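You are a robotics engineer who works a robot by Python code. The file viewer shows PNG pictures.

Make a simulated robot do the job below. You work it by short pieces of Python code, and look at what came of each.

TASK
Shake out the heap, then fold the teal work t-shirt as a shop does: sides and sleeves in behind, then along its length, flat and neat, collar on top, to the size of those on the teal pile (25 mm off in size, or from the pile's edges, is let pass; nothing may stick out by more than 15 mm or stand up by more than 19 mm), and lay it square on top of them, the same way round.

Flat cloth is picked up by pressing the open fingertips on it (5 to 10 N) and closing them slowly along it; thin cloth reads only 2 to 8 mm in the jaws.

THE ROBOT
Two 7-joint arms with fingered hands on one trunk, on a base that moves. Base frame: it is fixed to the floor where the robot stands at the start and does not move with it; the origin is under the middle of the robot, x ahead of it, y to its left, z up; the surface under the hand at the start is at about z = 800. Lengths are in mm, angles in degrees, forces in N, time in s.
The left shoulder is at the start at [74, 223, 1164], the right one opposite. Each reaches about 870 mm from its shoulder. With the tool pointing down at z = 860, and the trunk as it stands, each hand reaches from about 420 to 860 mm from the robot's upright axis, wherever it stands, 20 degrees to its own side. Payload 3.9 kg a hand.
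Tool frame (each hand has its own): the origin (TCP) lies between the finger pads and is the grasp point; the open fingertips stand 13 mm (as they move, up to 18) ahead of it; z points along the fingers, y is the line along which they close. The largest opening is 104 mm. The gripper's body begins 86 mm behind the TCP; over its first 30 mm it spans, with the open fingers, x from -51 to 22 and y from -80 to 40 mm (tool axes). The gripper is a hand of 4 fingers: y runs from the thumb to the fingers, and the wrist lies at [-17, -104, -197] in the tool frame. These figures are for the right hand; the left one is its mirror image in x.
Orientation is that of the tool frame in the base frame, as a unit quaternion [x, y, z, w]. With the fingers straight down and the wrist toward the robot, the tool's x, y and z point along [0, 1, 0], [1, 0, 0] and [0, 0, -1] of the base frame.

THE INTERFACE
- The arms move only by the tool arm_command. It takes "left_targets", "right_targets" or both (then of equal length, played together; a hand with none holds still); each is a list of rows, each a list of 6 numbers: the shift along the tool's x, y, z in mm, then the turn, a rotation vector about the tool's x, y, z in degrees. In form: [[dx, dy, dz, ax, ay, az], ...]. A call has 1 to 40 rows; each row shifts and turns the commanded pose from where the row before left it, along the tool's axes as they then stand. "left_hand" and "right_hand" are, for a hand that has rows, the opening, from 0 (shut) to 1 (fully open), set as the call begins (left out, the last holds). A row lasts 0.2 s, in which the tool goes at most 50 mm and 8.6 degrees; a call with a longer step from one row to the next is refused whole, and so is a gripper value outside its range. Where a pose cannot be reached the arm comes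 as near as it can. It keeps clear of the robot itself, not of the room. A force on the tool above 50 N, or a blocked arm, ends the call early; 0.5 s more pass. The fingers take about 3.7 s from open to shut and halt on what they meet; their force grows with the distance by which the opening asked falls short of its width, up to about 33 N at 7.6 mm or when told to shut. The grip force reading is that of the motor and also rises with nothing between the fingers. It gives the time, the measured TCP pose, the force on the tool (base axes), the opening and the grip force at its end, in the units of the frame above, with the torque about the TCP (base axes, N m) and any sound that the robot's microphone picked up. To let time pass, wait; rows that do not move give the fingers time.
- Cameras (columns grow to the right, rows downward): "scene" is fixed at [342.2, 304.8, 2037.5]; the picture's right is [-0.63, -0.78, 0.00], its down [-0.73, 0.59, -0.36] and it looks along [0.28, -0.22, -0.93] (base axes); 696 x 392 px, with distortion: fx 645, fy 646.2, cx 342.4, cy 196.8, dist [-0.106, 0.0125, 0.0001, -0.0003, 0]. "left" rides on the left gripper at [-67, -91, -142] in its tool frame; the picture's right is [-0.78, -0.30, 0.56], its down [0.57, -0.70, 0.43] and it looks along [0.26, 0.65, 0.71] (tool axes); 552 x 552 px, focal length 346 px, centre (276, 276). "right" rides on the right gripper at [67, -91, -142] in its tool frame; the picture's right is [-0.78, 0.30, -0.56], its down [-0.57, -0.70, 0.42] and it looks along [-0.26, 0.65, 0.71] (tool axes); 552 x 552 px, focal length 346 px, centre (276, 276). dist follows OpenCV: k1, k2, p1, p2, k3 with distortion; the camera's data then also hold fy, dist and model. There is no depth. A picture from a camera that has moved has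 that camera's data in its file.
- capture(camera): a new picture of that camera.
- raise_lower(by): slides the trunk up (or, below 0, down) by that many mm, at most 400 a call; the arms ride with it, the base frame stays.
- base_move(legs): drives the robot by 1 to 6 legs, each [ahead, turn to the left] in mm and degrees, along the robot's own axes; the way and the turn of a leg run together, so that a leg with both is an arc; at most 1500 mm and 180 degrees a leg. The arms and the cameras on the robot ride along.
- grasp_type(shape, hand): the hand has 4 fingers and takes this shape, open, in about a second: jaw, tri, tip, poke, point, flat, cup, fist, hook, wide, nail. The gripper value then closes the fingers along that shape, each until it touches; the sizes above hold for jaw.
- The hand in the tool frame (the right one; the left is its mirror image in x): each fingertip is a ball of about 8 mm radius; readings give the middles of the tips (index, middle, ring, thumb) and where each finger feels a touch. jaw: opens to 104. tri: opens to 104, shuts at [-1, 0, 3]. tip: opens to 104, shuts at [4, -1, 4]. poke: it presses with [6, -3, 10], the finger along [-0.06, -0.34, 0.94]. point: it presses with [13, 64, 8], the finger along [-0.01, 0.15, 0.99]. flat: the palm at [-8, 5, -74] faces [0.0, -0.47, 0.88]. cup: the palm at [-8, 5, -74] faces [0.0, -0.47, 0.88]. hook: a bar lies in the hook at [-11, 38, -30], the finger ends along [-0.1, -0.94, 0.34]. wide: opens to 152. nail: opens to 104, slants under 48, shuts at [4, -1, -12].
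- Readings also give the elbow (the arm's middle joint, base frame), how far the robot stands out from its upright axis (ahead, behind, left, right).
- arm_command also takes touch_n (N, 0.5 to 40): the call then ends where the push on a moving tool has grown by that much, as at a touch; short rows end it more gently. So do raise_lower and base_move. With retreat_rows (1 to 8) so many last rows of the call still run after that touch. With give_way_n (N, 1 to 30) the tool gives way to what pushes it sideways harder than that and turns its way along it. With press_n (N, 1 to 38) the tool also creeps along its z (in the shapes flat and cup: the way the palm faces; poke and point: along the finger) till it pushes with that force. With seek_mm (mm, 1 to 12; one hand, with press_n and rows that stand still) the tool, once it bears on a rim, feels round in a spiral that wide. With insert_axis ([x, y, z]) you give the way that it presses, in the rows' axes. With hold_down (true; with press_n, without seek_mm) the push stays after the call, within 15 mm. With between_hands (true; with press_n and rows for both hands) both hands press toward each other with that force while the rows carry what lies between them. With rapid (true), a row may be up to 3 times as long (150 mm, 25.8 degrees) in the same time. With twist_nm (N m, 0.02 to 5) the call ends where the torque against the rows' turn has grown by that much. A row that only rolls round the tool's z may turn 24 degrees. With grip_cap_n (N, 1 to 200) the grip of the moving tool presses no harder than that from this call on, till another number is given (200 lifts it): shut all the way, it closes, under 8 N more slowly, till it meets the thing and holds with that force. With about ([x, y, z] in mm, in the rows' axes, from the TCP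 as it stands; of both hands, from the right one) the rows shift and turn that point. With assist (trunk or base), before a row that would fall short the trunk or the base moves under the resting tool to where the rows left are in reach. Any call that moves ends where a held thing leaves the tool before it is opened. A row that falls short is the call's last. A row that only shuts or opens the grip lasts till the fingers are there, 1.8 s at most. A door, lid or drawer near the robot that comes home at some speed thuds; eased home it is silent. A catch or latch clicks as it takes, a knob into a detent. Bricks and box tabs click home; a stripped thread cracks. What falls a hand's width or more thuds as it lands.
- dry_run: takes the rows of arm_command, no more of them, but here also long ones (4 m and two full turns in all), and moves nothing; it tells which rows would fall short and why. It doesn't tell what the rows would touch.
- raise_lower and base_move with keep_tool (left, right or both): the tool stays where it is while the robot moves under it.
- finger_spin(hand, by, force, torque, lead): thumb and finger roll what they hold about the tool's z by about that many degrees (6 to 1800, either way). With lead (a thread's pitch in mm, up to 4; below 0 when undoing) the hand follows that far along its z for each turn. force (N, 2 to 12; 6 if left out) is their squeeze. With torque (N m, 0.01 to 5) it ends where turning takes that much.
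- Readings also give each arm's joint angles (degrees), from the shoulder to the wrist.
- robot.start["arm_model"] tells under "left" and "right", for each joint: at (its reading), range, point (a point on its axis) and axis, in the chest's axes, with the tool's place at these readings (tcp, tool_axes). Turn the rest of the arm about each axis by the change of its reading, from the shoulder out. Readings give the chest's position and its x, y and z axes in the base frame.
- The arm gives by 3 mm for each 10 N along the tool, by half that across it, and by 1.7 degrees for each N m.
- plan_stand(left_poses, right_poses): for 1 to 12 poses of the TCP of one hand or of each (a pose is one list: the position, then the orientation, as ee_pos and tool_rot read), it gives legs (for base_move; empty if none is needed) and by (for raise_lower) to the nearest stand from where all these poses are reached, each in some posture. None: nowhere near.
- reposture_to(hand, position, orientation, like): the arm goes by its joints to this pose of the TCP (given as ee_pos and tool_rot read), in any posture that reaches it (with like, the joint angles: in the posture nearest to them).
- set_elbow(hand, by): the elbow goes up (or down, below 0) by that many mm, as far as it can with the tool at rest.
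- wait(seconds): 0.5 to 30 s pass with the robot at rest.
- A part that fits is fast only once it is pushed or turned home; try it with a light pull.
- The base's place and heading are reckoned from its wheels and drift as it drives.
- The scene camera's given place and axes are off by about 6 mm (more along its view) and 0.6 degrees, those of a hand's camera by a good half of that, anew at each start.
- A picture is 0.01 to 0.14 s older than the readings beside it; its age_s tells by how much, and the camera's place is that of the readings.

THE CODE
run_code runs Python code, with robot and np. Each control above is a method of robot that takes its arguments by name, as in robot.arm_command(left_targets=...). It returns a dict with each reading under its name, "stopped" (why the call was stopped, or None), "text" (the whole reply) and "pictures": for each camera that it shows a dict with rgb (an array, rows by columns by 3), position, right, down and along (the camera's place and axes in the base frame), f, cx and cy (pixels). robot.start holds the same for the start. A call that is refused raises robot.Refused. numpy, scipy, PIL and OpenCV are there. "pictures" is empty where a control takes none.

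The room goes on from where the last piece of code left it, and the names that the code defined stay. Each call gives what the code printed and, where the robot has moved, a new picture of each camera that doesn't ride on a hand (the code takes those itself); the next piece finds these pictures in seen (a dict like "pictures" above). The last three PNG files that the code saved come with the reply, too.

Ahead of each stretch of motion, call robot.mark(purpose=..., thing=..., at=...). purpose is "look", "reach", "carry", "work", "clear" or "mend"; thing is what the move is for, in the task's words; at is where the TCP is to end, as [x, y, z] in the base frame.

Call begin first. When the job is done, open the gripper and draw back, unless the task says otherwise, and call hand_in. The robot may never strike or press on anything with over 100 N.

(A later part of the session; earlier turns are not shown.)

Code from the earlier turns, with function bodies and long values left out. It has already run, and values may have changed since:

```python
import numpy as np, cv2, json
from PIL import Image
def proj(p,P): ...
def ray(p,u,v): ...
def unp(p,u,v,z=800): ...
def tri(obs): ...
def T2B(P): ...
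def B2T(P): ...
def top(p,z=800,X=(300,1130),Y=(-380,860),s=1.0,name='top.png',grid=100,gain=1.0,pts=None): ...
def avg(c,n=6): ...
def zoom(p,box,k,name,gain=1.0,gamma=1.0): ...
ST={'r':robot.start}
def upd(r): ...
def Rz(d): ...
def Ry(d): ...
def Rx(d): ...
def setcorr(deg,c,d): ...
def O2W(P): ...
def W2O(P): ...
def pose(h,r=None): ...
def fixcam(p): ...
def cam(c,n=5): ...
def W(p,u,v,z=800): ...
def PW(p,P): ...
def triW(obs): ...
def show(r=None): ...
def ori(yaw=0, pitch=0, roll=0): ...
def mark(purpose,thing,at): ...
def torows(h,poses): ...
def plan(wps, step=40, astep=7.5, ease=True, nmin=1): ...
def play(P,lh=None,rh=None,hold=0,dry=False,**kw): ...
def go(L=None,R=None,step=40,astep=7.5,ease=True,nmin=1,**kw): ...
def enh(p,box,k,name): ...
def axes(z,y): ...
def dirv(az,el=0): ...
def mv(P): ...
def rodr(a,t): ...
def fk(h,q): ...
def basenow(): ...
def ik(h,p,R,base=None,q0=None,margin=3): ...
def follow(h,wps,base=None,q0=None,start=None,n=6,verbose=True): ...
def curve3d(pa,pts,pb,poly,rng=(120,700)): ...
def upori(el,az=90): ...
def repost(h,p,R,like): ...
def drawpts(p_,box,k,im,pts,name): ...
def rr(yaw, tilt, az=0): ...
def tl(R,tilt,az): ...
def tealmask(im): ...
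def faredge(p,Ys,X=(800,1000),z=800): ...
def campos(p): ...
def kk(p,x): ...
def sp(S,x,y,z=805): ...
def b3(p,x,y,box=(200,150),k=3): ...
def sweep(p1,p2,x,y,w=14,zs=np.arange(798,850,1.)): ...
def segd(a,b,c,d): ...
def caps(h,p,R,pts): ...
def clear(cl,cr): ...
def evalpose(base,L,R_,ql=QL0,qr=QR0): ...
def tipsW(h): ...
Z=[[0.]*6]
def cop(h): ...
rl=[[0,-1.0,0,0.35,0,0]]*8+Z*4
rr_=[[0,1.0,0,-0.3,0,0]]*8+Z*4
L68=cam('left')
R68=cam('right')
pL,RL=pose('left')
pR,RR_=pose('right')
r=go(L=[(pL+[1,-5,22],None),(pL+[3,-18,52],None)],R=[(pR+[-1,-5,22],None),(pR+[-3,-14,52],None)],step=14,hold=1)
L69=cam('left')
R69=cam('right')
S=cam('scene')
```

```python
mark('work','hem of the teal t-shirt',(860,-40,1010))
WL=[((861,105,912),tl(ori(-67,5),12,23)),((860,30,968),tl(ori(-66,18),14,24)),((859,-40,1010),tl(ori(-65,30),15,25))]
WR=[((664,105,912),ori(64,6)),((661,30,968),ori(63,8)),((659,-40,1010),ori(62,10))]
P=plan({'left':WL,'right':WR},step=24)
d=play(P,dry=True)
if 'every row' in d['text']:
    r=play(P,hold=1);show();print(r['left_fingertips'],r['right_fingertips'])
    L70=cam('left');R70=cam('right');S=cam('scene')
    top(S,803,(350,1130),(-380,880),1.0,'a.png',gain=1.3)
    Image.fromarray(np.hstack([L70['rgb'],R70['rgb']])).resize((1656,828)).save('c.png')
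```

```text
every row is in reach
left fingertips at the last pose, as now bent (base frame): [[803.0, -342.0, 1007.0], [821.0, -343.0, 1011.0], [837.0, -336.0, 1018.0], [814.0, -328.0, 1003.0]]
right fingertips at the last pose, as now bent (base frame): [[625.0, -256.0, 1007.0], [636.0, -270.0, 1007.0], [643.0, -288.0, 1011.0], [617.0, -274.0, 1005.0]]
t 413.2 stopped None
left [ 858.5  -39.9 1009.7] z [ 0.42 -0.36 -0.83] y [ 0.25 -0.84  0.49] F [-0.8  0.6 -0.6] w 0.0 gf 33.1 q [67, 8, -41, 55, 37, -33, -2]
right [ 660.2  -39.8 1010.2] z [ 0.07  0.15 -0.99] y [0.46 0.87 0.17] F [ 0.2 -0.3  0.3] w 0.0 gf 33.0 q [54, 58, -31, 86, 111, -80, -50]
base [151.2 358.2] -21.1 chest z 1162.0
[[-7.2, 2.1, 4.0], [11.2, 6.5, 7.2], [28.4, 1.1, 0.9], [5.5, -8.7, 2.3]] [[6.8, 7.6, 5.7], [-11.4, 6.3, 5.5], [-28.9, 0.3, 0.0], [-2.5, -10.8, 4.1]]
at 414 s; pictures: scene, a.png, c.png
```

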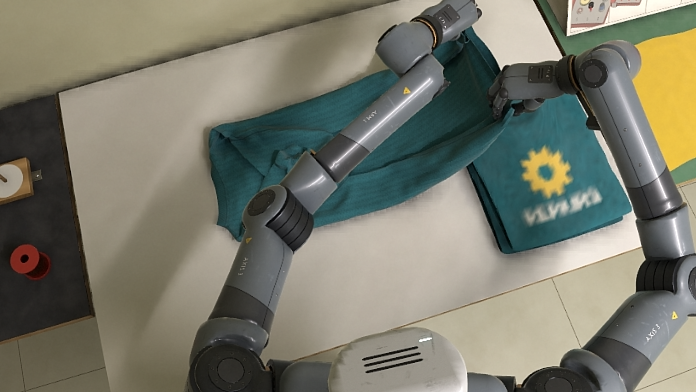

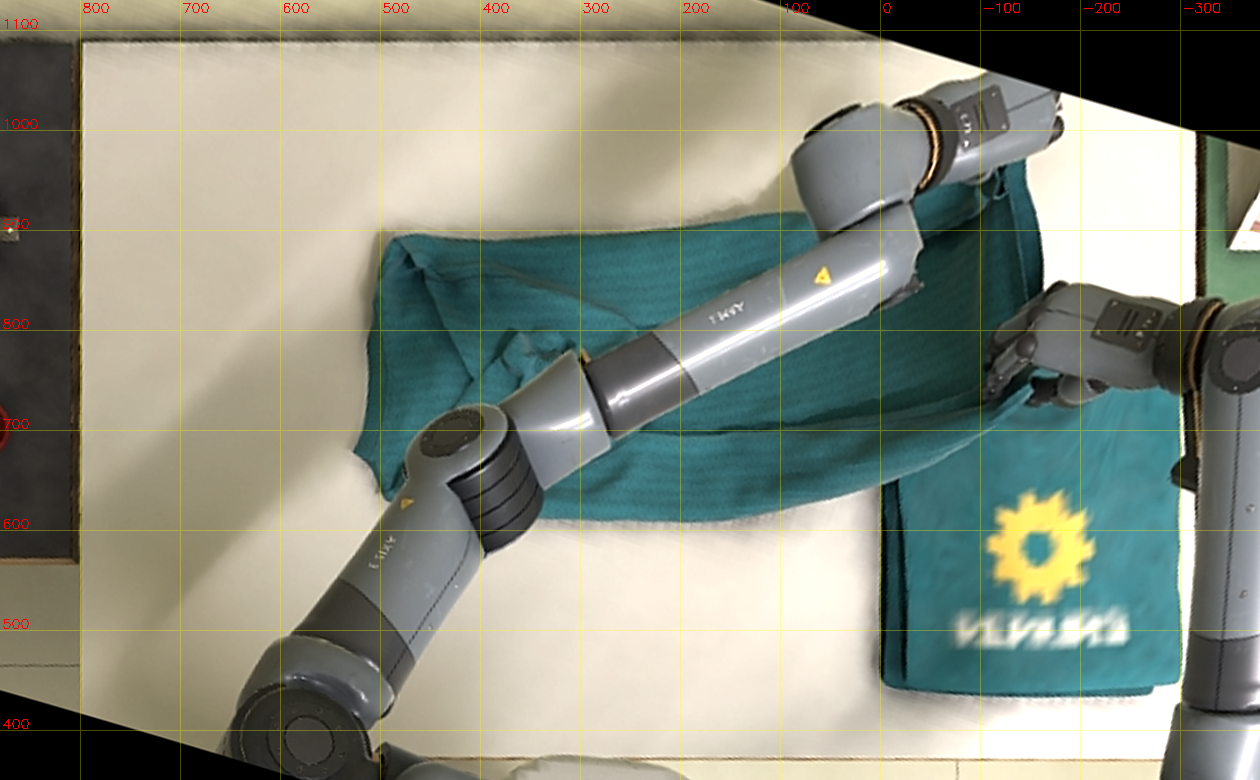

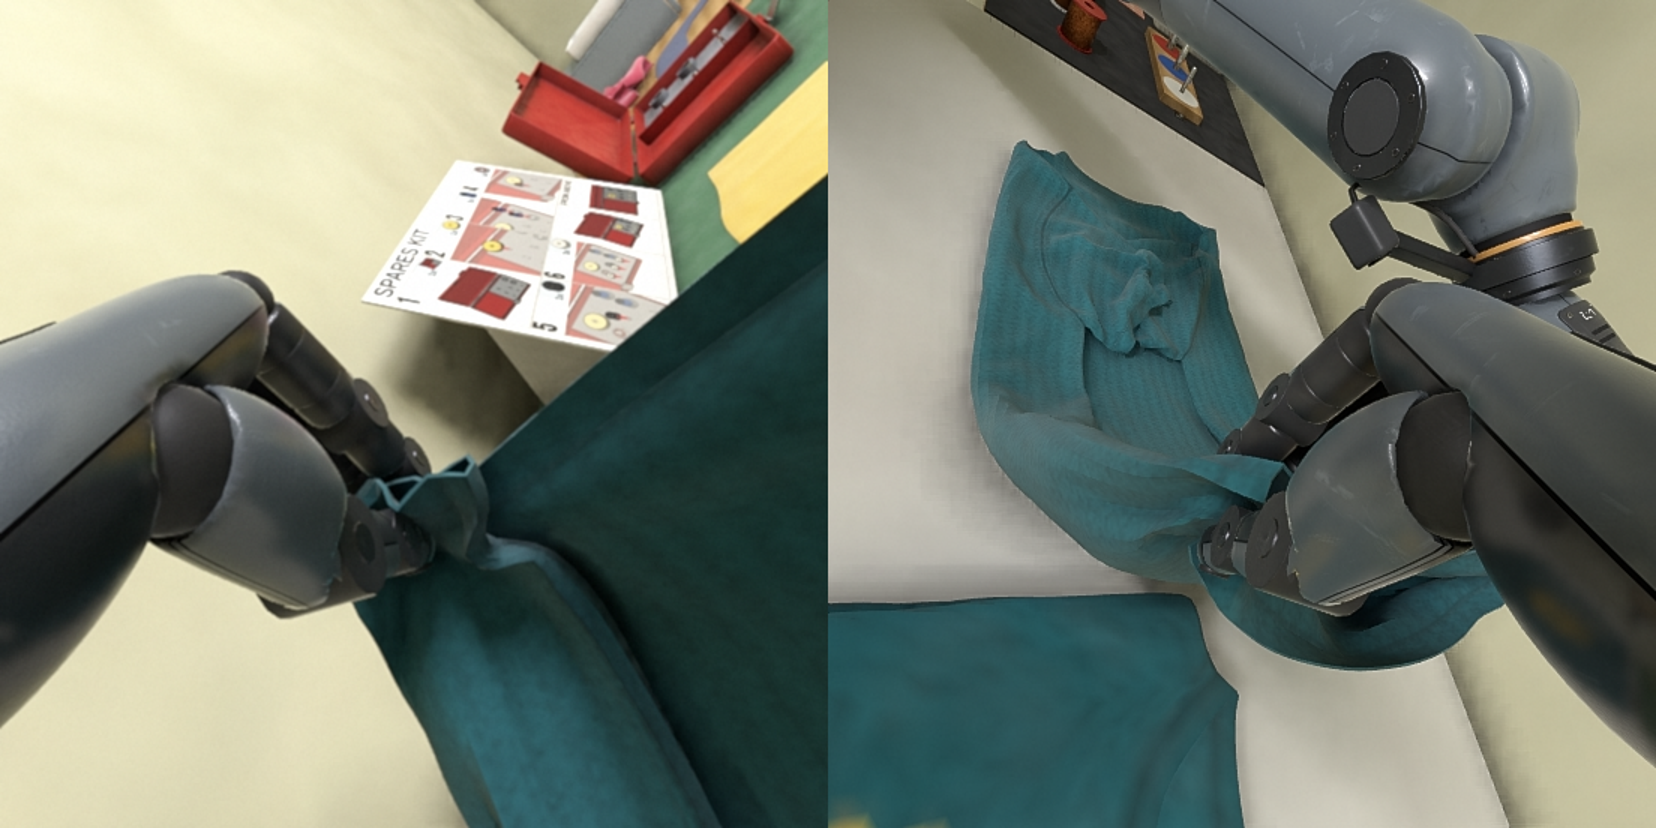

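```python
for uv in [(211,129),(209,135),(219,224),(236,240),(214,180)]: print(uv,W(S,*uv,808).round())
WL=[((859,165,1092),tl(ori(-75,15),15,15)),((858,300,972),tl(ori(-87,15),15,6)),((857,420,862),tl(ori(-95,15),15,0)),((857,448,832),tl(ori(-95,15),15,0))]
WR=[((657,165,1092),ori(75,10)),((655,300,972),ori(85,-5)),((654,420,862),ori(92,-15)),((654,448,832),ori(92,-15))]
P=plan({'left':WL,'right':WR},step=26)
d=play(P,dry=True)
print(len(P['left']))
b=basenow();ql=np.array(ST['r']['left_joint angles']);qr=np.array(ST['r']['right_joint angles'])
for i in range(0,len(P['left']),3):
    ql,e1,qr,e2,c=evalpose(b,P['left'][i],P['right'][i],ql,qr)
    print(P['left'][i][0].round(),round(e1),round(e2),c,ql.round(),qr.round())
```

```text
(211, 129) [888. 488. 808.]
(209, 135) [876. 495. 808.]
(219, 224) [675. 522. 808.]
(236, 240) [632. 497. 808.]
(214, 180) [771. 509. 808.]
every row is in reach
left fingertips at the last pose, as now bent (base frame): [[976.0, 120.0, 830.0], [989.0, 107.0, 833.0], [1007.0, 107.0, 842.0], [991.0, 125.0, 832.0]]
right fingertips at the last pose, as now bent (base frame): [[790.0, 198.0, 827.0], [807.0, 193.0, 827.0], [822.0, 181.0, 834.0], [792.0, 179.0, 833.0]]
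25
[ 859.  -26. 1022.] 0 0 61.00091950409836 [ 67.  11. -41.  58.  39. -36.  -3.] [ 55.  57. -31.  87. 111. -81. -49.]
[ 859.   49. 1069.] 0 0 61.11675637942355 [ 65.  23. -37.  74.  49. -50.  -8.] [ 61.  55. -32.  94. 111. -81. -40.]
[ 859.  118. 1089.] 0 0 61.565286810116504 [ 63.  32. -33.  83.  58. -60. -12.] [ 65.  50. -34.  97. 110. -80. -35.]
[ 859.  181. 1089.] 0 0 63.134363264348735 [ 60.  39. -29.  88.  66. -66. -19.] [ 69.  44. -38.  99. 108. -79. -31.]
[ 859.  238. 1043.] 0 0 66.98891256391792 [ 50.  45. -24.  92.  74. -65. -30.] [ 71.  37. -47.  99. 101. -77. -29.]
[858. 293. 979.] 0 0 71.12672226268793 [ 41.  48. -20.  92.  82. -64. -44.] [ 73.  28. -56.  96.  94. -75. -29.]
[858. 350. 928.] 0 0 75.24816376474342 [ 33.  51. -16.  90.  90. -65. -57.] [ 75.  18. -64.  89.  89. -73. -28.]
[857. 405. 877.] 0 0 79.89443349588845 [ 29.  52. -13.  84.  96. -68. -72.] [ 78.   5. -70.  76.  85. -71. -30.]
[857. 448. 832.] 0 0 81.30694320465241 [ 25.  52. -12.  77.  99. -70. -82.] [ 78.  -6. -74.  64.  84. -68. -33.]
at 414 s; pictures: scene
```

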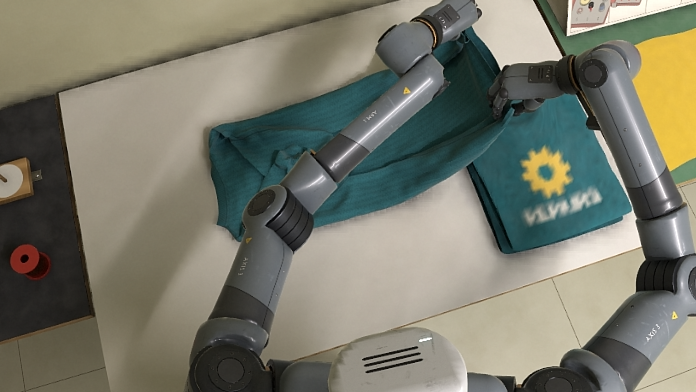

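```python
mark('work','fold the teal t-shirt along its length',(861,395,890))
WL=[((860,170,1090),tl(ori(-72,18),15,15)),((861,295,985),tl(ori(-82,18),15,8)),((861,395,890),tl(ori(-88,18),15,2))]
WR=[((659,170,1090),ori(70,8)),((659,295,985),ori(78,-5)),((659,395,890),ori(84,-13))]
P=plan({'left':WL,'right':WR},step=24)
d=play(P,dry=True)
if 'every row' in d['text']:
    r=play(P,hold=1);show();print(r['left_fingertips'],r['right_fingertips'])
    L71=cam('left');R71=cam('right');S=cam('scene')
    top(S,803,(450,1030),(0,700),1.5,'a.png',gain=1.5)
    Image.fromarray(np.hstack([L71['rgb'],R71['rgb']])).resize((1656,828)).save('c.png')
```

```text
every row is in reach
left fingertips at the last pose, as now bent (base frame): [[960.0, 68.0, 888.0], [975.0, 57.0, 892.0], [993.0, 59.0, 900.0], [975.0, 75.0, 890.0]]
right fingertips at the last pose, as now bent (base frame): [[776.0, 148.0, 885.0], [792.0, 140.0, 886.0], [805.0, 127.0, 892.0], [776.0, 129.0, 890.0]]
t 419.0 stopped None
left [861.3 396.6 893.5] z [ 0.26 -0.3  -0.92] y [-0.05 -0.95  0.29] F [-0.5  0.4 -0.3] w 0.0 gf 32.8 q [25, 50, -9, 88, 93, -66, -66]
right [661.  395.3 891.8] z [-0.02 -0.22 -0.98] y [ 0.11  0.97 -0.22] F [ 0.6 -0.5  0.4] w 0.0 gf 33.1 q [78, 9, -69, 81, 84, -70, -22]
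base [151.2 358.2] -21.1 chest z 1161.9
[[-7.2, 2.1, 4.0], [11.2, 6.5, 7.2], [28.4, 1.1, 0.9], [5.5, -8.7, 2.3]] [[6.8, 7.6, 5.7], [-11.0, 5.9, 4.6], [-28.9, 0.3, 0.0], [-1.5, -11.8, 4.0]]
at 420 s; pictures: scene, a.png, c.png
```

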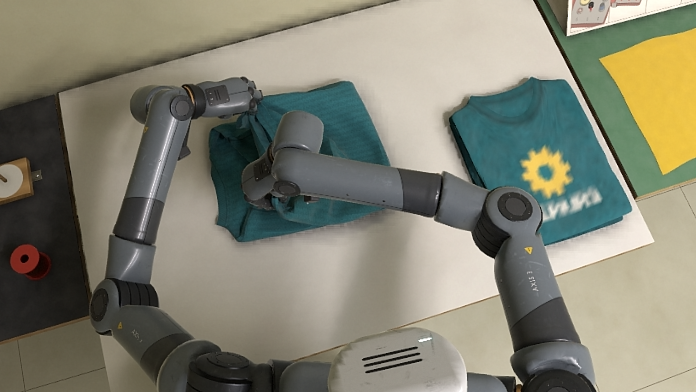

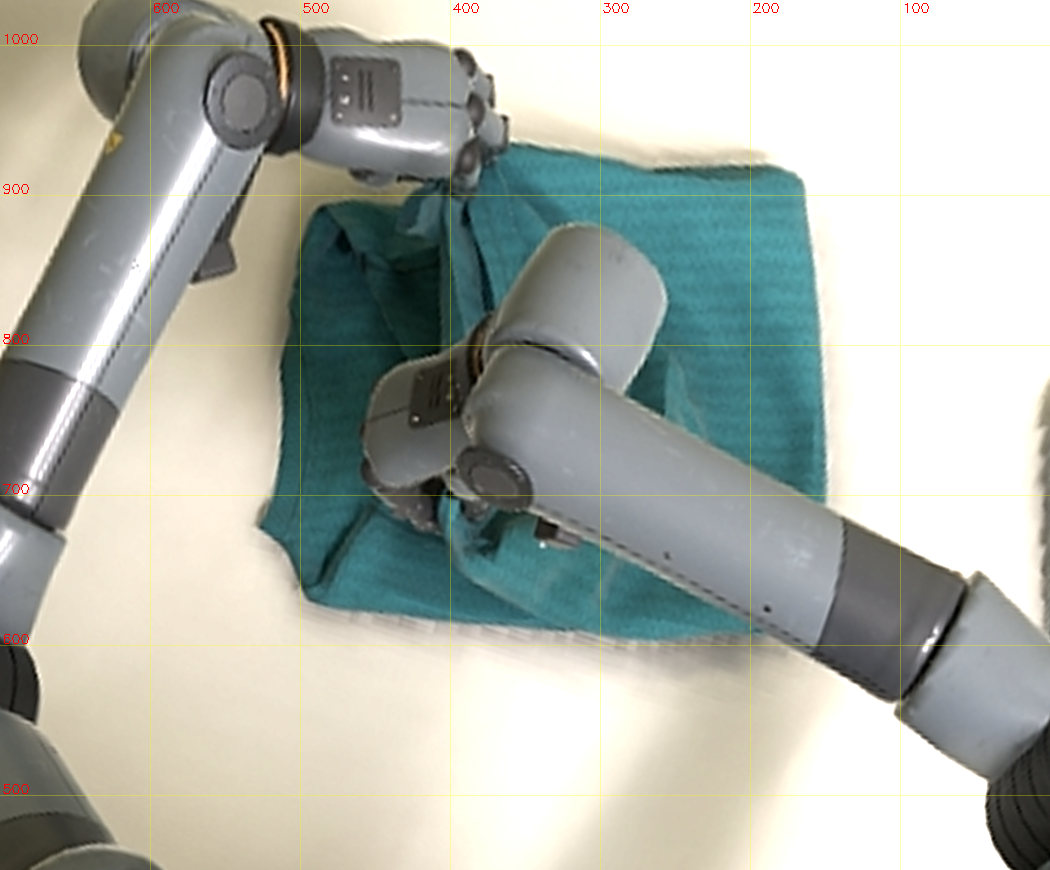

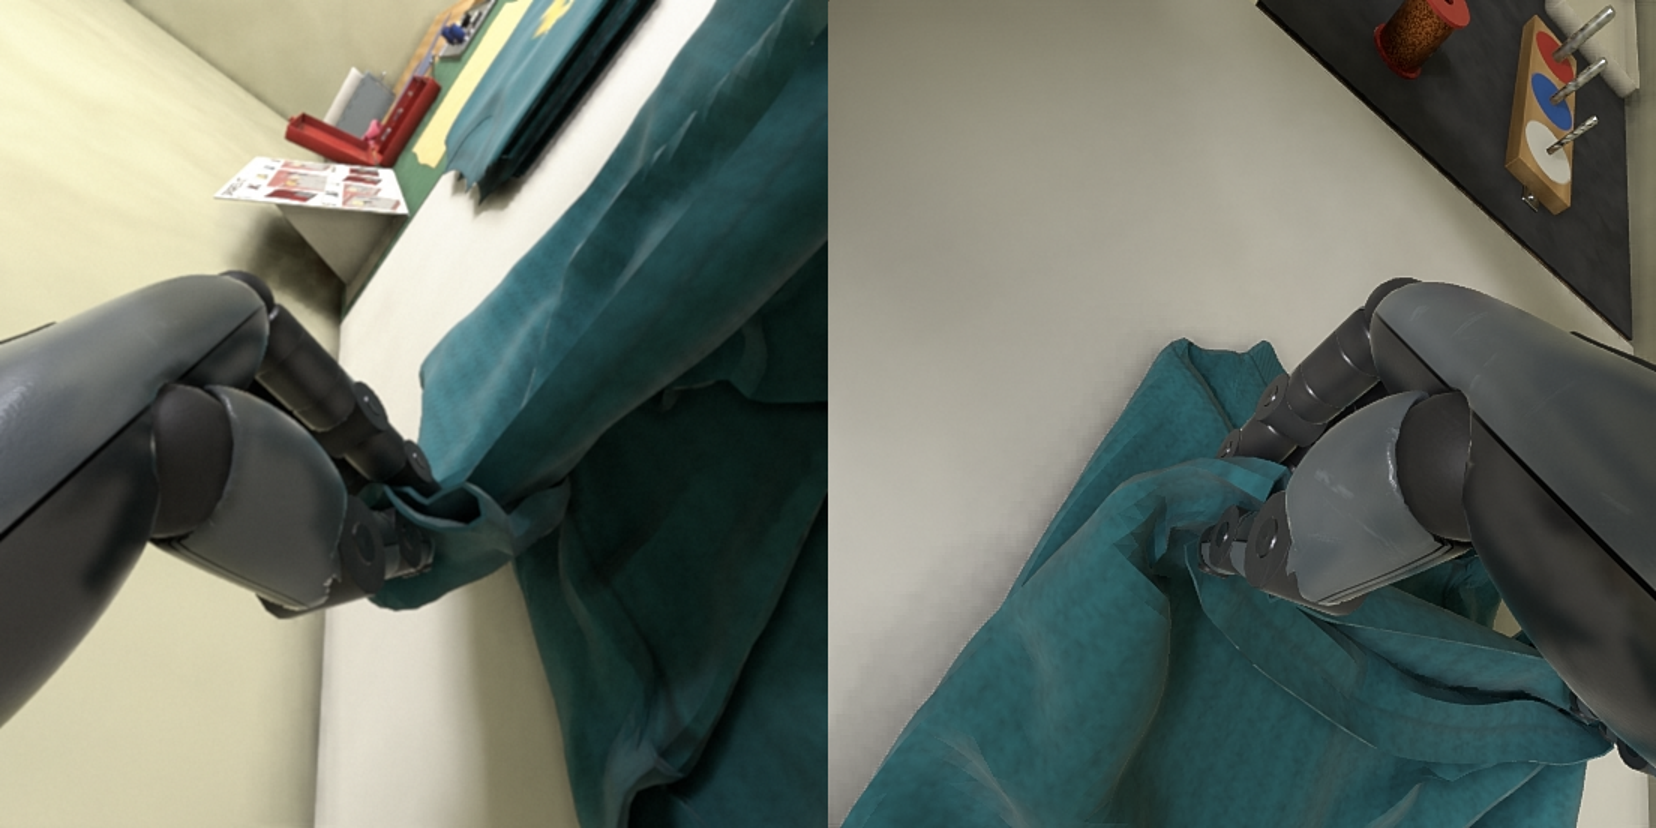

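```python
enh(S,(195,70,405,255),5,'a.png');enh(R71,(0,200,552,552),2.2,'b.png');enh(L71,(230,0,552,552),2,'c.png')
print(campos(S) if 'campos' in globals() else '')
```

```text
[ 207.29975074  408.6101606  2037.5       ]
at 420 s; pictures: a.png, b.png, c.png
```

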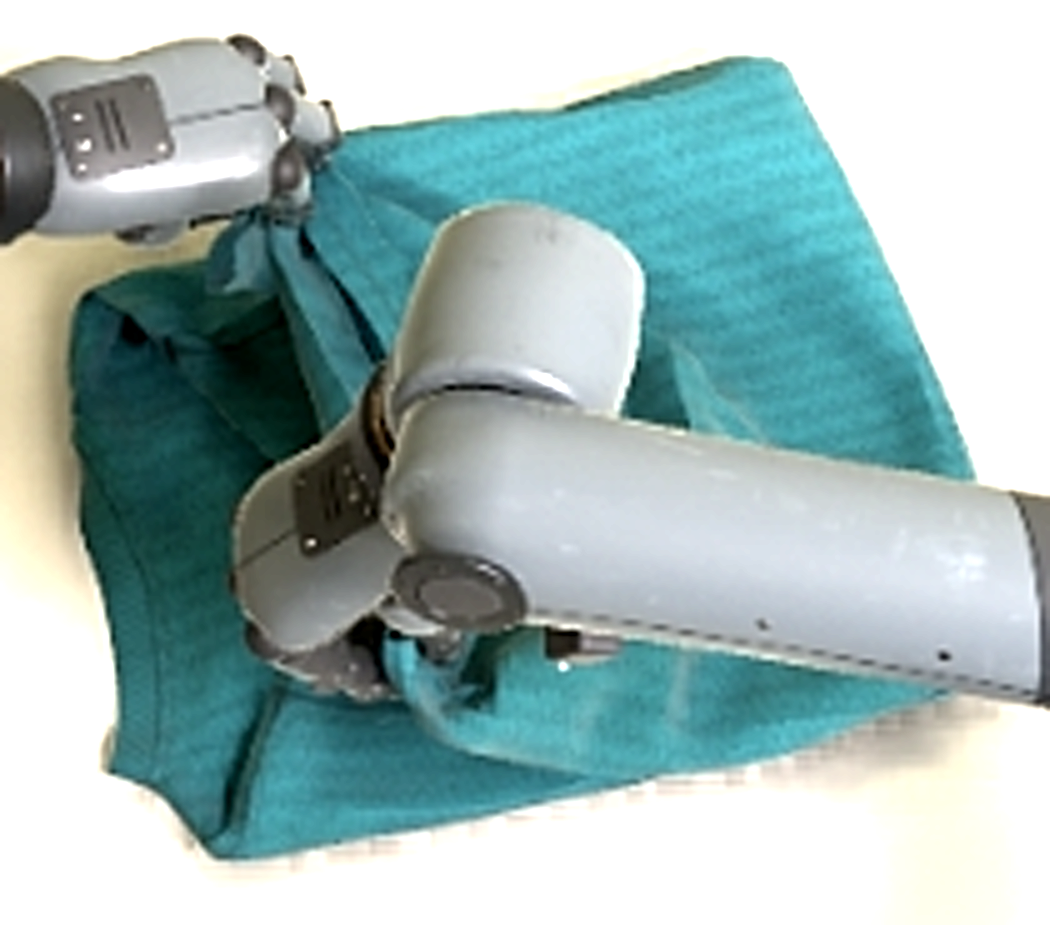

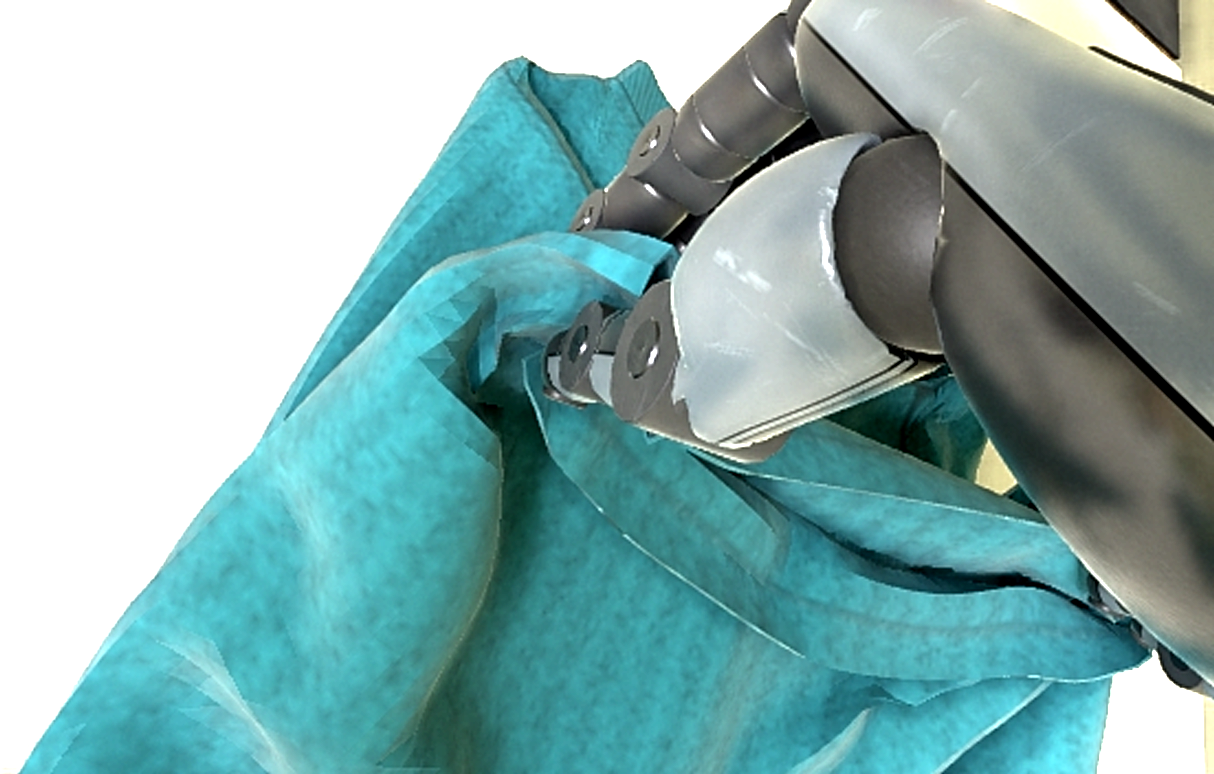

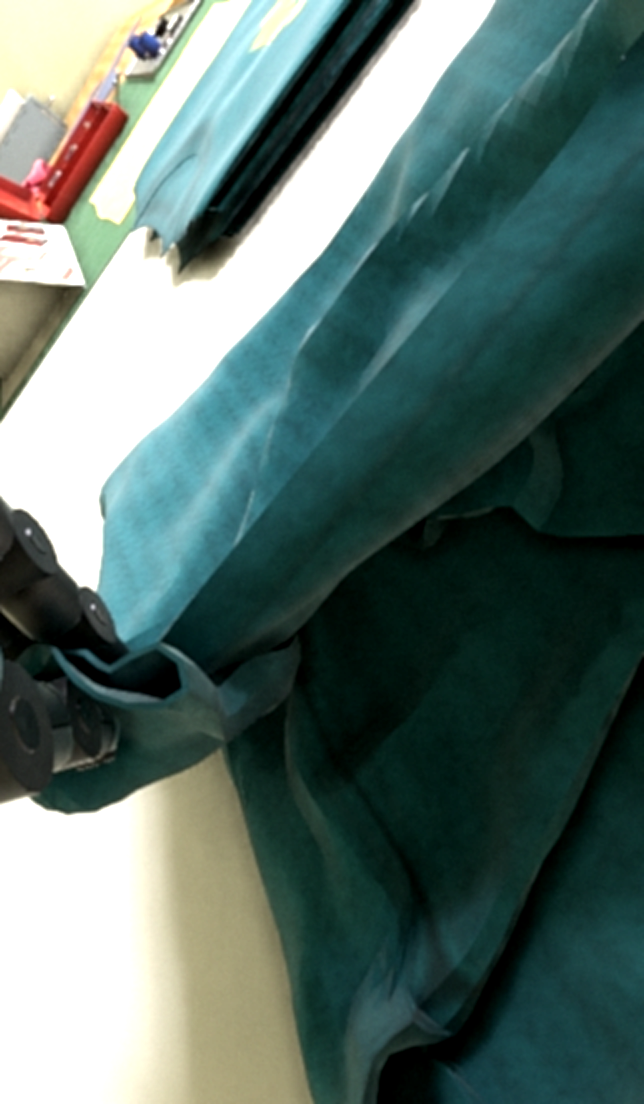

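```python
b=basenow();ql0=np.array(ST['r']['left_joint angles']);qr0=np.array(ST['r']['right_joint angles'])
for yr in (70,85,100):
  for pr in (-20,-30,-40,-50):
    ql,e1,qr,e2,c=evalpose(b,(np.array([856,455,832.]),tl(ori(-88,45),12,0)),(np.array([662,460,832.]),ori(yr,pr)),ql0,qr0)
    print(yr,pr,round(e1),round(e2),round(c),ql.round(),qr.round())
```

```text
70 -20 0 0 78 [  29.   41.    6.   49.  117.  -86. -103.] [ 81. -10. -77.  60.  78. -67.  -8.]
70 -30 0 2 71 [  29.   41.    6.   49.  117.  -86. -103.] [ 94. -20. -87.  42.  96. -68. -13.]
70 -40 0 25 61 [  29.   41.    6.   49.  117.  -86. -103.] [ 95. -20. -88.  45.  94. -73.  -9.]
70 -50 0 50 54 [  29.   41.    6.   49.  117.  -86. -103.] [ 93. -20. -86.  46.  88. -79.  -6.]
85 -20 0 0 77 [  29.   41.    6.   49.  117.  -86. -103.] [ 82. -12. -75.  55.  83. -69. -26.]
85 -30 0 4 65 [  29.   41.    6.   49.  117.  -86. -103.] [ 94. -20. -87.  43.  97. -69. -27.]
85 -40 0 24 55 [  29.   41.    6.   49.  117.  -86. -103.] [ 95. -20. -89.  46.  93. -72. -22.]
85 -50 0 46 47 [  29.   41.    6.   49.  117.  -86. -103.] [ 99. -20. -94.  49.  96. -74. -18.]
100 -20 0 0 74 [  29.   41.    6.   49.  117.  -86. -103.] [ 83. -15. -74.  49.  87. -72. -45.]
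100 -30 0 5 63 [  29.   41.    6.   49.  117.  -86. -103.] [ 94. -20. -86.  43.  98. -70. -42.]
100 -40 0 20 52 [  29.   41.    6.   49.  117.  -86. -103.] [ 95. -20. -89.  48.  93. -72. -35.]
100 -50 0 39 43 [  29.   41.    6.   49.  117.  -86. -103.] [100. -20. -95.  52.  94. -73. -30.]
at 420 s; pictures: none, as the robot has not moved
```

```python
mark('work','fold the teal t-shirt along its length',(855,460,832))
RL=tl(ori(-88,36),12,0);RR_=ori(84,-23)
WL=[((858,432,864),tl(ori(-88,28),14,0)),((855,456,843),RL),((855,460,831),RL)]
WR=[((662,434,864),ori(84,-19)),((663,460,843),RR_),((663,464,832),RR_)]
P=plan({'left':WL,'right':WR},step=14,astep=5)
d=play(P,dry=True)
if 'every row' in d['text']:
    r=play(P,hold=1);show();print(r['left_fingertips'],r['right_fingertips'])
    L72=cam('left');R72=cam('right');S=cam('scene')
    top(S,820,(450,1030),(0,700),1.5,'a.png',gain=1.5)
    enh(R72,(0,200,552,552),2.2,'b.png');enh(L72,(200,100,552,552),2,'c.png')
```

```text
right hand would fall short: row 7, 8 (row 7: the arm would meet the robot's body; short by 5.0 mm and 0.0 degrees; the last pose is in reach with the trunk moved by -50.0 mm; with assist the robot looks for a place from which the rows are in reach)
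left fingertips at the last pose, as now bent (base frame): [[976.0, 129.0, 827.0], [991.0, 118.0, 832.0], [1010.0, 120.0, 836.0], [991.0, 135.0, 825.0]]
right fingertips at the last pose, as now bent (base frame): [[801.0, 211.0, 825.0], [817.0, 202.0, 825.0], [831.0, 190.0, 832.0], [801.0, 193.0, 833.0]]
at 420 s; pictures: scene
```

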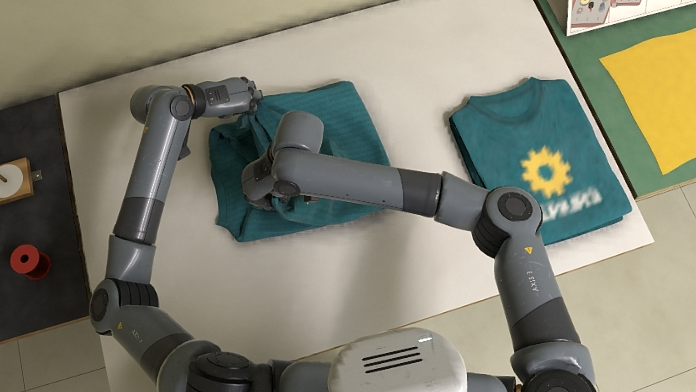

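```python
print([ (j['range']) for j in robot.start['arm_model']['right']['joints']] if 'joints' in robot.start['arm_model']['right'] else robot.start['arm_model']['right'])
tests={'lay':(((855,460,831),tl(ori(-88,36),12,0)),((663,464,832),ori(84,-23))),
'brush':(((855,500,835),tl(ori(-88,25),12,0)),((663,505,835),ori(84,-20))),
'pinchY':(((862,465,820),tl(ori(-90,3),10,0)),((657,472,820),ori(85,0))),
'pinchX':(((862,465,820),tl(ori(-90,3),10,0)),((650,478,820),ori(-10,3))),
'pinchD':(((866,468,820),tl(ori(-110,3),10,-20)),((652,476,820),ori(-45,3)))}
for hd,zc in [(-21,1162),(-21,1110),(-11,1162),(-1,1162),(-11,1110)]:
    print('heading',hd,zc)
    for k,(A,B) in tests.items():
        ql,e1,qr,e2,c=evalpose((b[0],b[1],hd,zc),(np.array(A[0],float),A[1]),(np.array(B[0],float),B[1]),ql0,qr0)
        print('  ',k,round(e1),round(e2),round(c),ql.round().astype(int),qr.round().astype(int))
```

```text
{'at': [44.11, 41.94, -32.29, 117.56, 35.65, -98.47, 53.4], 'range': [[-66.0, 170.0], [-23.0, 147.0], [-147.0, 147.0], [2.0, 144.0], [-164.0, 164.0], [-115.0, 115.0], [-172.0, 172.0]], 'point': [[69.8, -153.6, 0.1], [84.1, -221.4, 5.6], [138.9, -272.8, -37.7], [289.6, -375.2, -130.8], [358.7, -295.8, -89.5], [487.2, -147.6, 48.4], [520.1, -147.8, 4.3]], 'axis': [[0.0, -0.9554, 0.2954], [-0.7179, -0.2056, -0.6651], [0.6322, -0.5927, -0.4991], [0.137, -0.5485, 0.8249], [0.3837, 0.7971, 0.4663], [0.6436, -0.5929, 0.484], [0.5985, -0.0042, -0.8011]], 'slides': [False, False, False, False, False, False, False], 'tcp': [590.8, -131.9, -148.7], 'tool_axes': [[-0.0007, 1.0, -0.0058], [1.0, 0.0007, -0.0041], [-0.0041, -0.0058, -1.0]]}
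heading -21 1162
   lay 0 0 77 [ 24  44   2  62 112 -79 -95] [ 84 -16 -76  49  83 -70 -26]
   brush 0 5 67 [ 21  50   0  70 107 -76 -88] [ 94 -20 -85  43 101 -61 -27]
   pinchY 0 0 72 [ 27  52 -16  79  87 -70 -67] [ 69  -1 -72  70  82 -55 -30]
   pinchX 0 0 46 [ 27  52 -16  79  87 -70 -67] [ 62 -11 -85  76  18 -85  93]
   pinchD 0 9 9 [ 39  49 -19  62  93 -85 -91] [ 90 -20 -97  64  58 -90 132]
heading -21 1110
   lay 0 0 77 [ 23  47   4  70 113 -78 -88] [ 88 -12 -72  55  85 -74 -23]
   brush 0 0 67 [ 21  53   3  76 108 -77 -82] [ 91 -20 -70  45  86 -72 -26]
   pinchY 0 0 72 [ 29  55 -14  83  89 -74 -63] [ 73   1 -68  75  84 -59 -26]
   pinchX 0 0 43 [ 29  55 -14  83  89 -74 -63] [ 69  -9 -81  82  24 -90  93]
   pinchD 0 0 -6 [ 40  52 -17  67  95 -88 -86] [ 92 -20 -90  64  57 -98 129]
heading -11 1162
   lay 0 0 75 [ 41  34  -7  48 108 -80 -99] [ 78   2 -77  69  80 -70 -15]
   brush 0 0 67 [ 37  40 -11  59 103 -77 -90] [ 80  -4 -75  62  80 -68 -16]
   pinchY 0 0 72 [ 43  40 -26  68  85 -71 -70] [ 65  14 -71  84  78 -53 -21]
   pinchX 0 0 38 [ 43  40 -26  68  85 -71 -70] [ 59   0 -82  86  16 -91  96]
   pinchD 0 0 -16 [ 56  34 -28  43  90 -85 -98] [  62  -15  -78   65   22 -108  121]
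heading -1 1162
   lay 7 0 66 [  61   19    2   20   90  -84 -110] [ 74  18 -76  84  77 -70  -7]
   brush 0 0 63 [ 55  27 -18  37 100 -79 -98] [ 75  13 -75  78  77 -68  -7]
   pinchY 0 0 72 [ 57  26 -34  49  84 -71 -77] [ 60  29 -70  96  73 -51 -13]
   pinchX 0 0 35 [ 57  26 -34  49  84 -71 -77] [ 54  12 -79  95  15 -96 100]
   pinchD 16 0 -11 [  74   16  -36   15   92  -82 -110] [  63    0  -80   79   31 -112  130]
heading -11 1110
   lay 0 0 77 [ 39  38  -6  59 109 -79 -90] [ 82   5 -73  73  82 -75 -13]
   brush 0 0 67 [ 37  44  -9  66 104 -78 -83] [ 84  -1 -72  66  82 -72 -14]
   pinchY 0 0 72 [ 44  44 -25  73  86 -75 -65] [ 68  16 -68  88  80 -57 -18]
   pinchX 0 0 33 [ 44  44 -25  73  86 -75 -65] [ 65   2 -79  91  22 -96  97]
   pinchD 0 0 -13 [ 56  38 -27  52  92 -88 -91] [  71  -11  -78   73   33 -112  124]
at 420 s; pictures: none, as the robot has not moved
```

```python
r=upd(robot.base_move(legs=[[0,9]],keep_tool='both'));r=upd(robot.wait(seconds=0.5));show()
P=plan({'left':WL,'right':WR},step=14,astep=5)
d=play(P,dry=True)
if 'every row' in d['text']:
    r=play(P,hold=1);show();print(r['left_fingertips'],r['right_fingertips'])
    L72=cam('left');R72=cam('right');S=cam('scene')
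    top(S,820,(450,1030),(0,700),1.5,'a.png',gain=1.5)
    enh(R72,(0,200,552,552),2.2,'b.png');enh(L72,(200,100,552,552),2,'c.png')
```

```text
t 422.4 stopped None
left [861.9 390.2 893.1] z [ 0.25 -0.3  -0.92] y [-0.05 -0.95  0.3 ] F [-0.9  0.2 -0.3] w 0.0 gf 32.8 q [39, 41, -19, 79, 91, -66, -68]
right [661.9 391.2 891.8] z [-0.02 -0.22 -0.97] y [ 0.12  0.97 -0.23] F [0.4 0.1 0.3] w 0.0 gf 32.9 q [73, 22, -68, 92, 81, -70, -15]
base [153.5 358. ] -12.7 chest z 1162.0
every row is in reach
left fingertips at the last pose, as now bent (base frame): [[976.0, 130.0, 828.0], [991.0, 119.0, 832.0], [1010.0, 121.0, 837.0], [991.0, 135.0, 825.0]]
right fingertips at the last pose, as now bent (base frame): [[801.0, 211.0, 825.0], [817.0, 202.0, 825.0], [831.0, 191.0, 832.0], [801.0, 193.0, 833.0]]
t 424.7 stopped None
left [854.9 459.6 831.2] z [ 0.19 -0.58 -0.79] y [-0.1  -0.81  0.58] F [-0.4 -0.1  0.3] w 0.0 gf 32.6 q [37, 36, -6, 53, 108, -80, -97]
right [663.3 463.4 832.6] z [-0.04 -0.38 -0.92] y [ 0.09  0.92 -0.38] F [ 0.3 -0.7  0.5] w 0.0 gf 33.0 q [78, 0, -76, 68, 78, -71, -16]
base [153.5 358. ] -12.7 chest z 1162.0
[[-7.2, 2.1, 4.0], [11.2, 6.5, 7.2], [28.4, 1.1, 0.9], [5.5, -8.7, 2.3]] [[6.8, 7.6, 5.7], [-11.0, 5.9, 4.6], [-28.9, 0.3, 0.0], [-1.5, -11.8, 4.0]]
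at 425 s; pictures: scene, a.png, b.png, c.png
```

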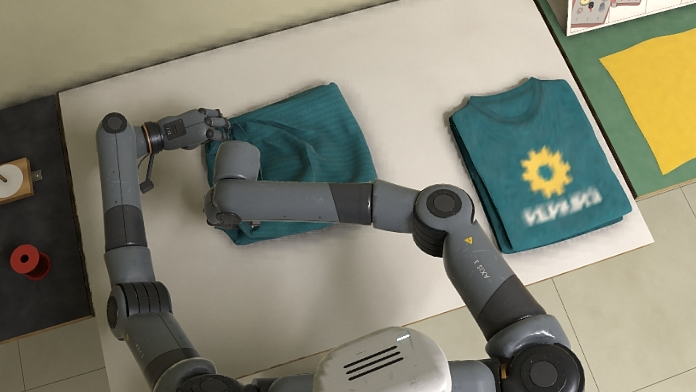

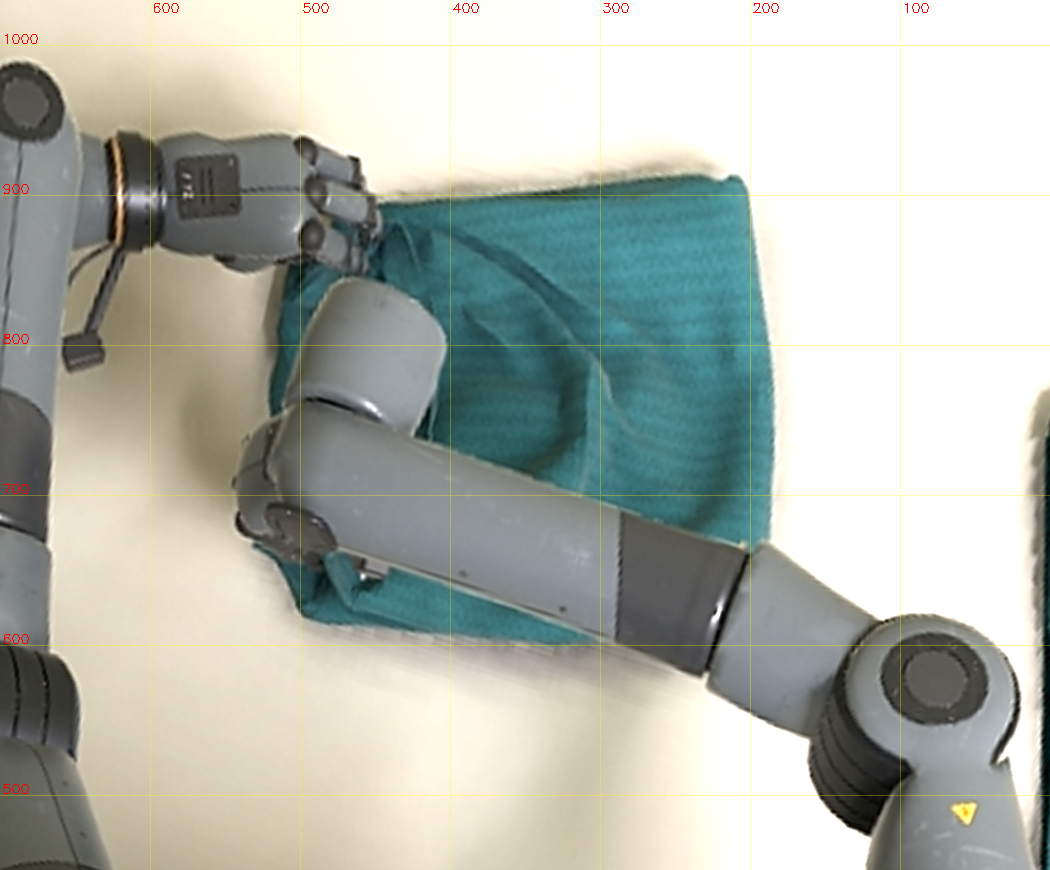

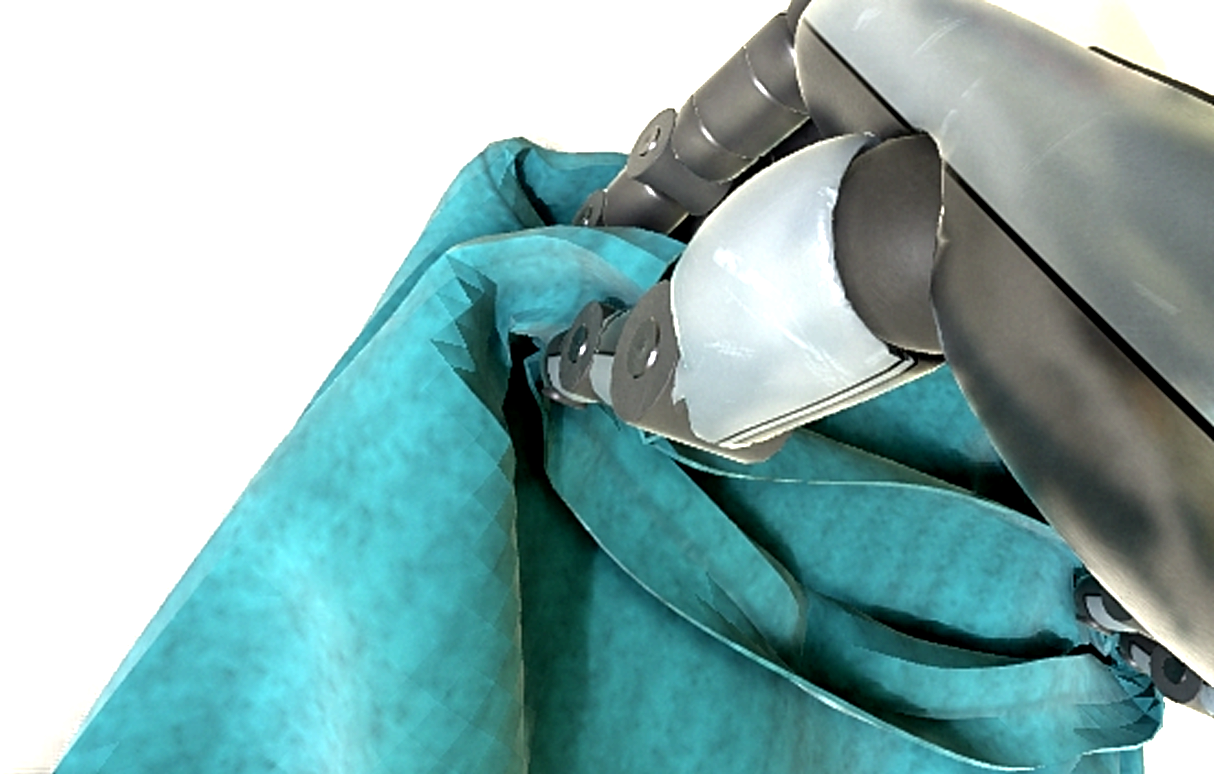

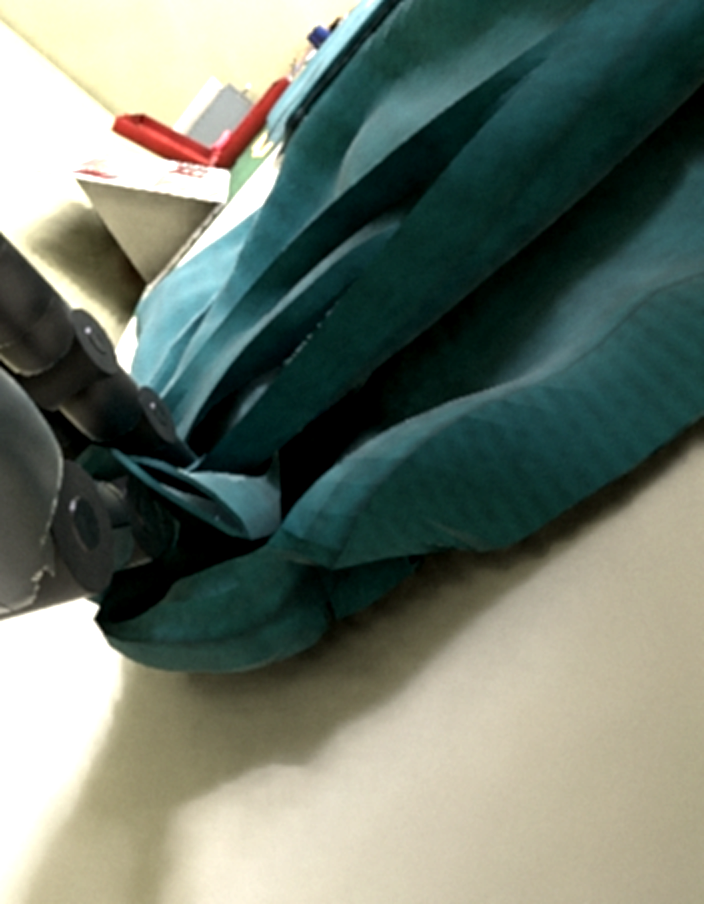

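```python
S72=S
enh(S,(195,70,405,255),5,'a.png');enh(L72,(240,100,400,300),5,'b.png')
Image.fromarray(np.hstack([L72['rgb'],R72['rgb']])).resize((1656,828)).save('c.png')
print(triW([(S,334,82.5),(L72,267,258)]))
for uv in [(334,82.5),(300,92),(260,107),(236,244),(290,235),(328,226),(375,178),(362,135)]: print(uv,[W(S,*uv,z)[:2].round().tolist() for z in (803,815,830,845)])
for uv in [(25,552),(100,450),(170,345),(236,263)]: print('R',uv,[W(R72,*uv,z)[:2].round().tolist() for z in (803,815,830)])
```

```text
(array([900.7, 209.1, 840.6]), [array([-0.5, -0.8]), array([ 1.4, -0.6])])
(334, 82.5) [[920.0, 202.0], [913.0, 204.0], [905.0, 207.0], [896.0, 209.0]]
(300, 92) [[920.0, 281.0], [913.0, 282.0], [904.0, 283.0], [896.0, 285.0]]
(260, 107) [[910.0, 374.0], [904.0, 374.0], [895.0, 375.0], [887.0, 375.0]]
(236, 244) [[626.0, 499.0], [622.0, 499.0], [617.0, 497.0], [611.0, 496.0]]
(290, 235) [[611.0, 391.0], [607.0, 391.0], [602.0, 391.0], [598.0, 392.0]]
(328, 226) [[606.0, 313.0], [603.0, 314.0], [598.0, 315.0], [593.0, 316.0]]
(375, 178) [[677.0, 189.0], [672.0, 191.0], [667.0, 194.0], [661.0, 197.0]]
(362, 135) [[779.0, 184.0], [774.0, 186.0], [767.0, 189.0], [760.0, 192.0]]
R (25, 552) [[607.0, 337.0], [606.0, 344.0], [605.0, 351.0]]
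R (100, 450) [[614.0, 384.0], [613.0, 387.0], [611.0, 392.0]]
R (170, 345) [[620.0, 441.0], [619.0, 441.0], [617.0, 441.0]]
R (236, 263) [[632.0, 500.0], [630.0, 496.0], [627.0, 492.0]]
at 425 s; pictures: a.png, b.png, c.png
```

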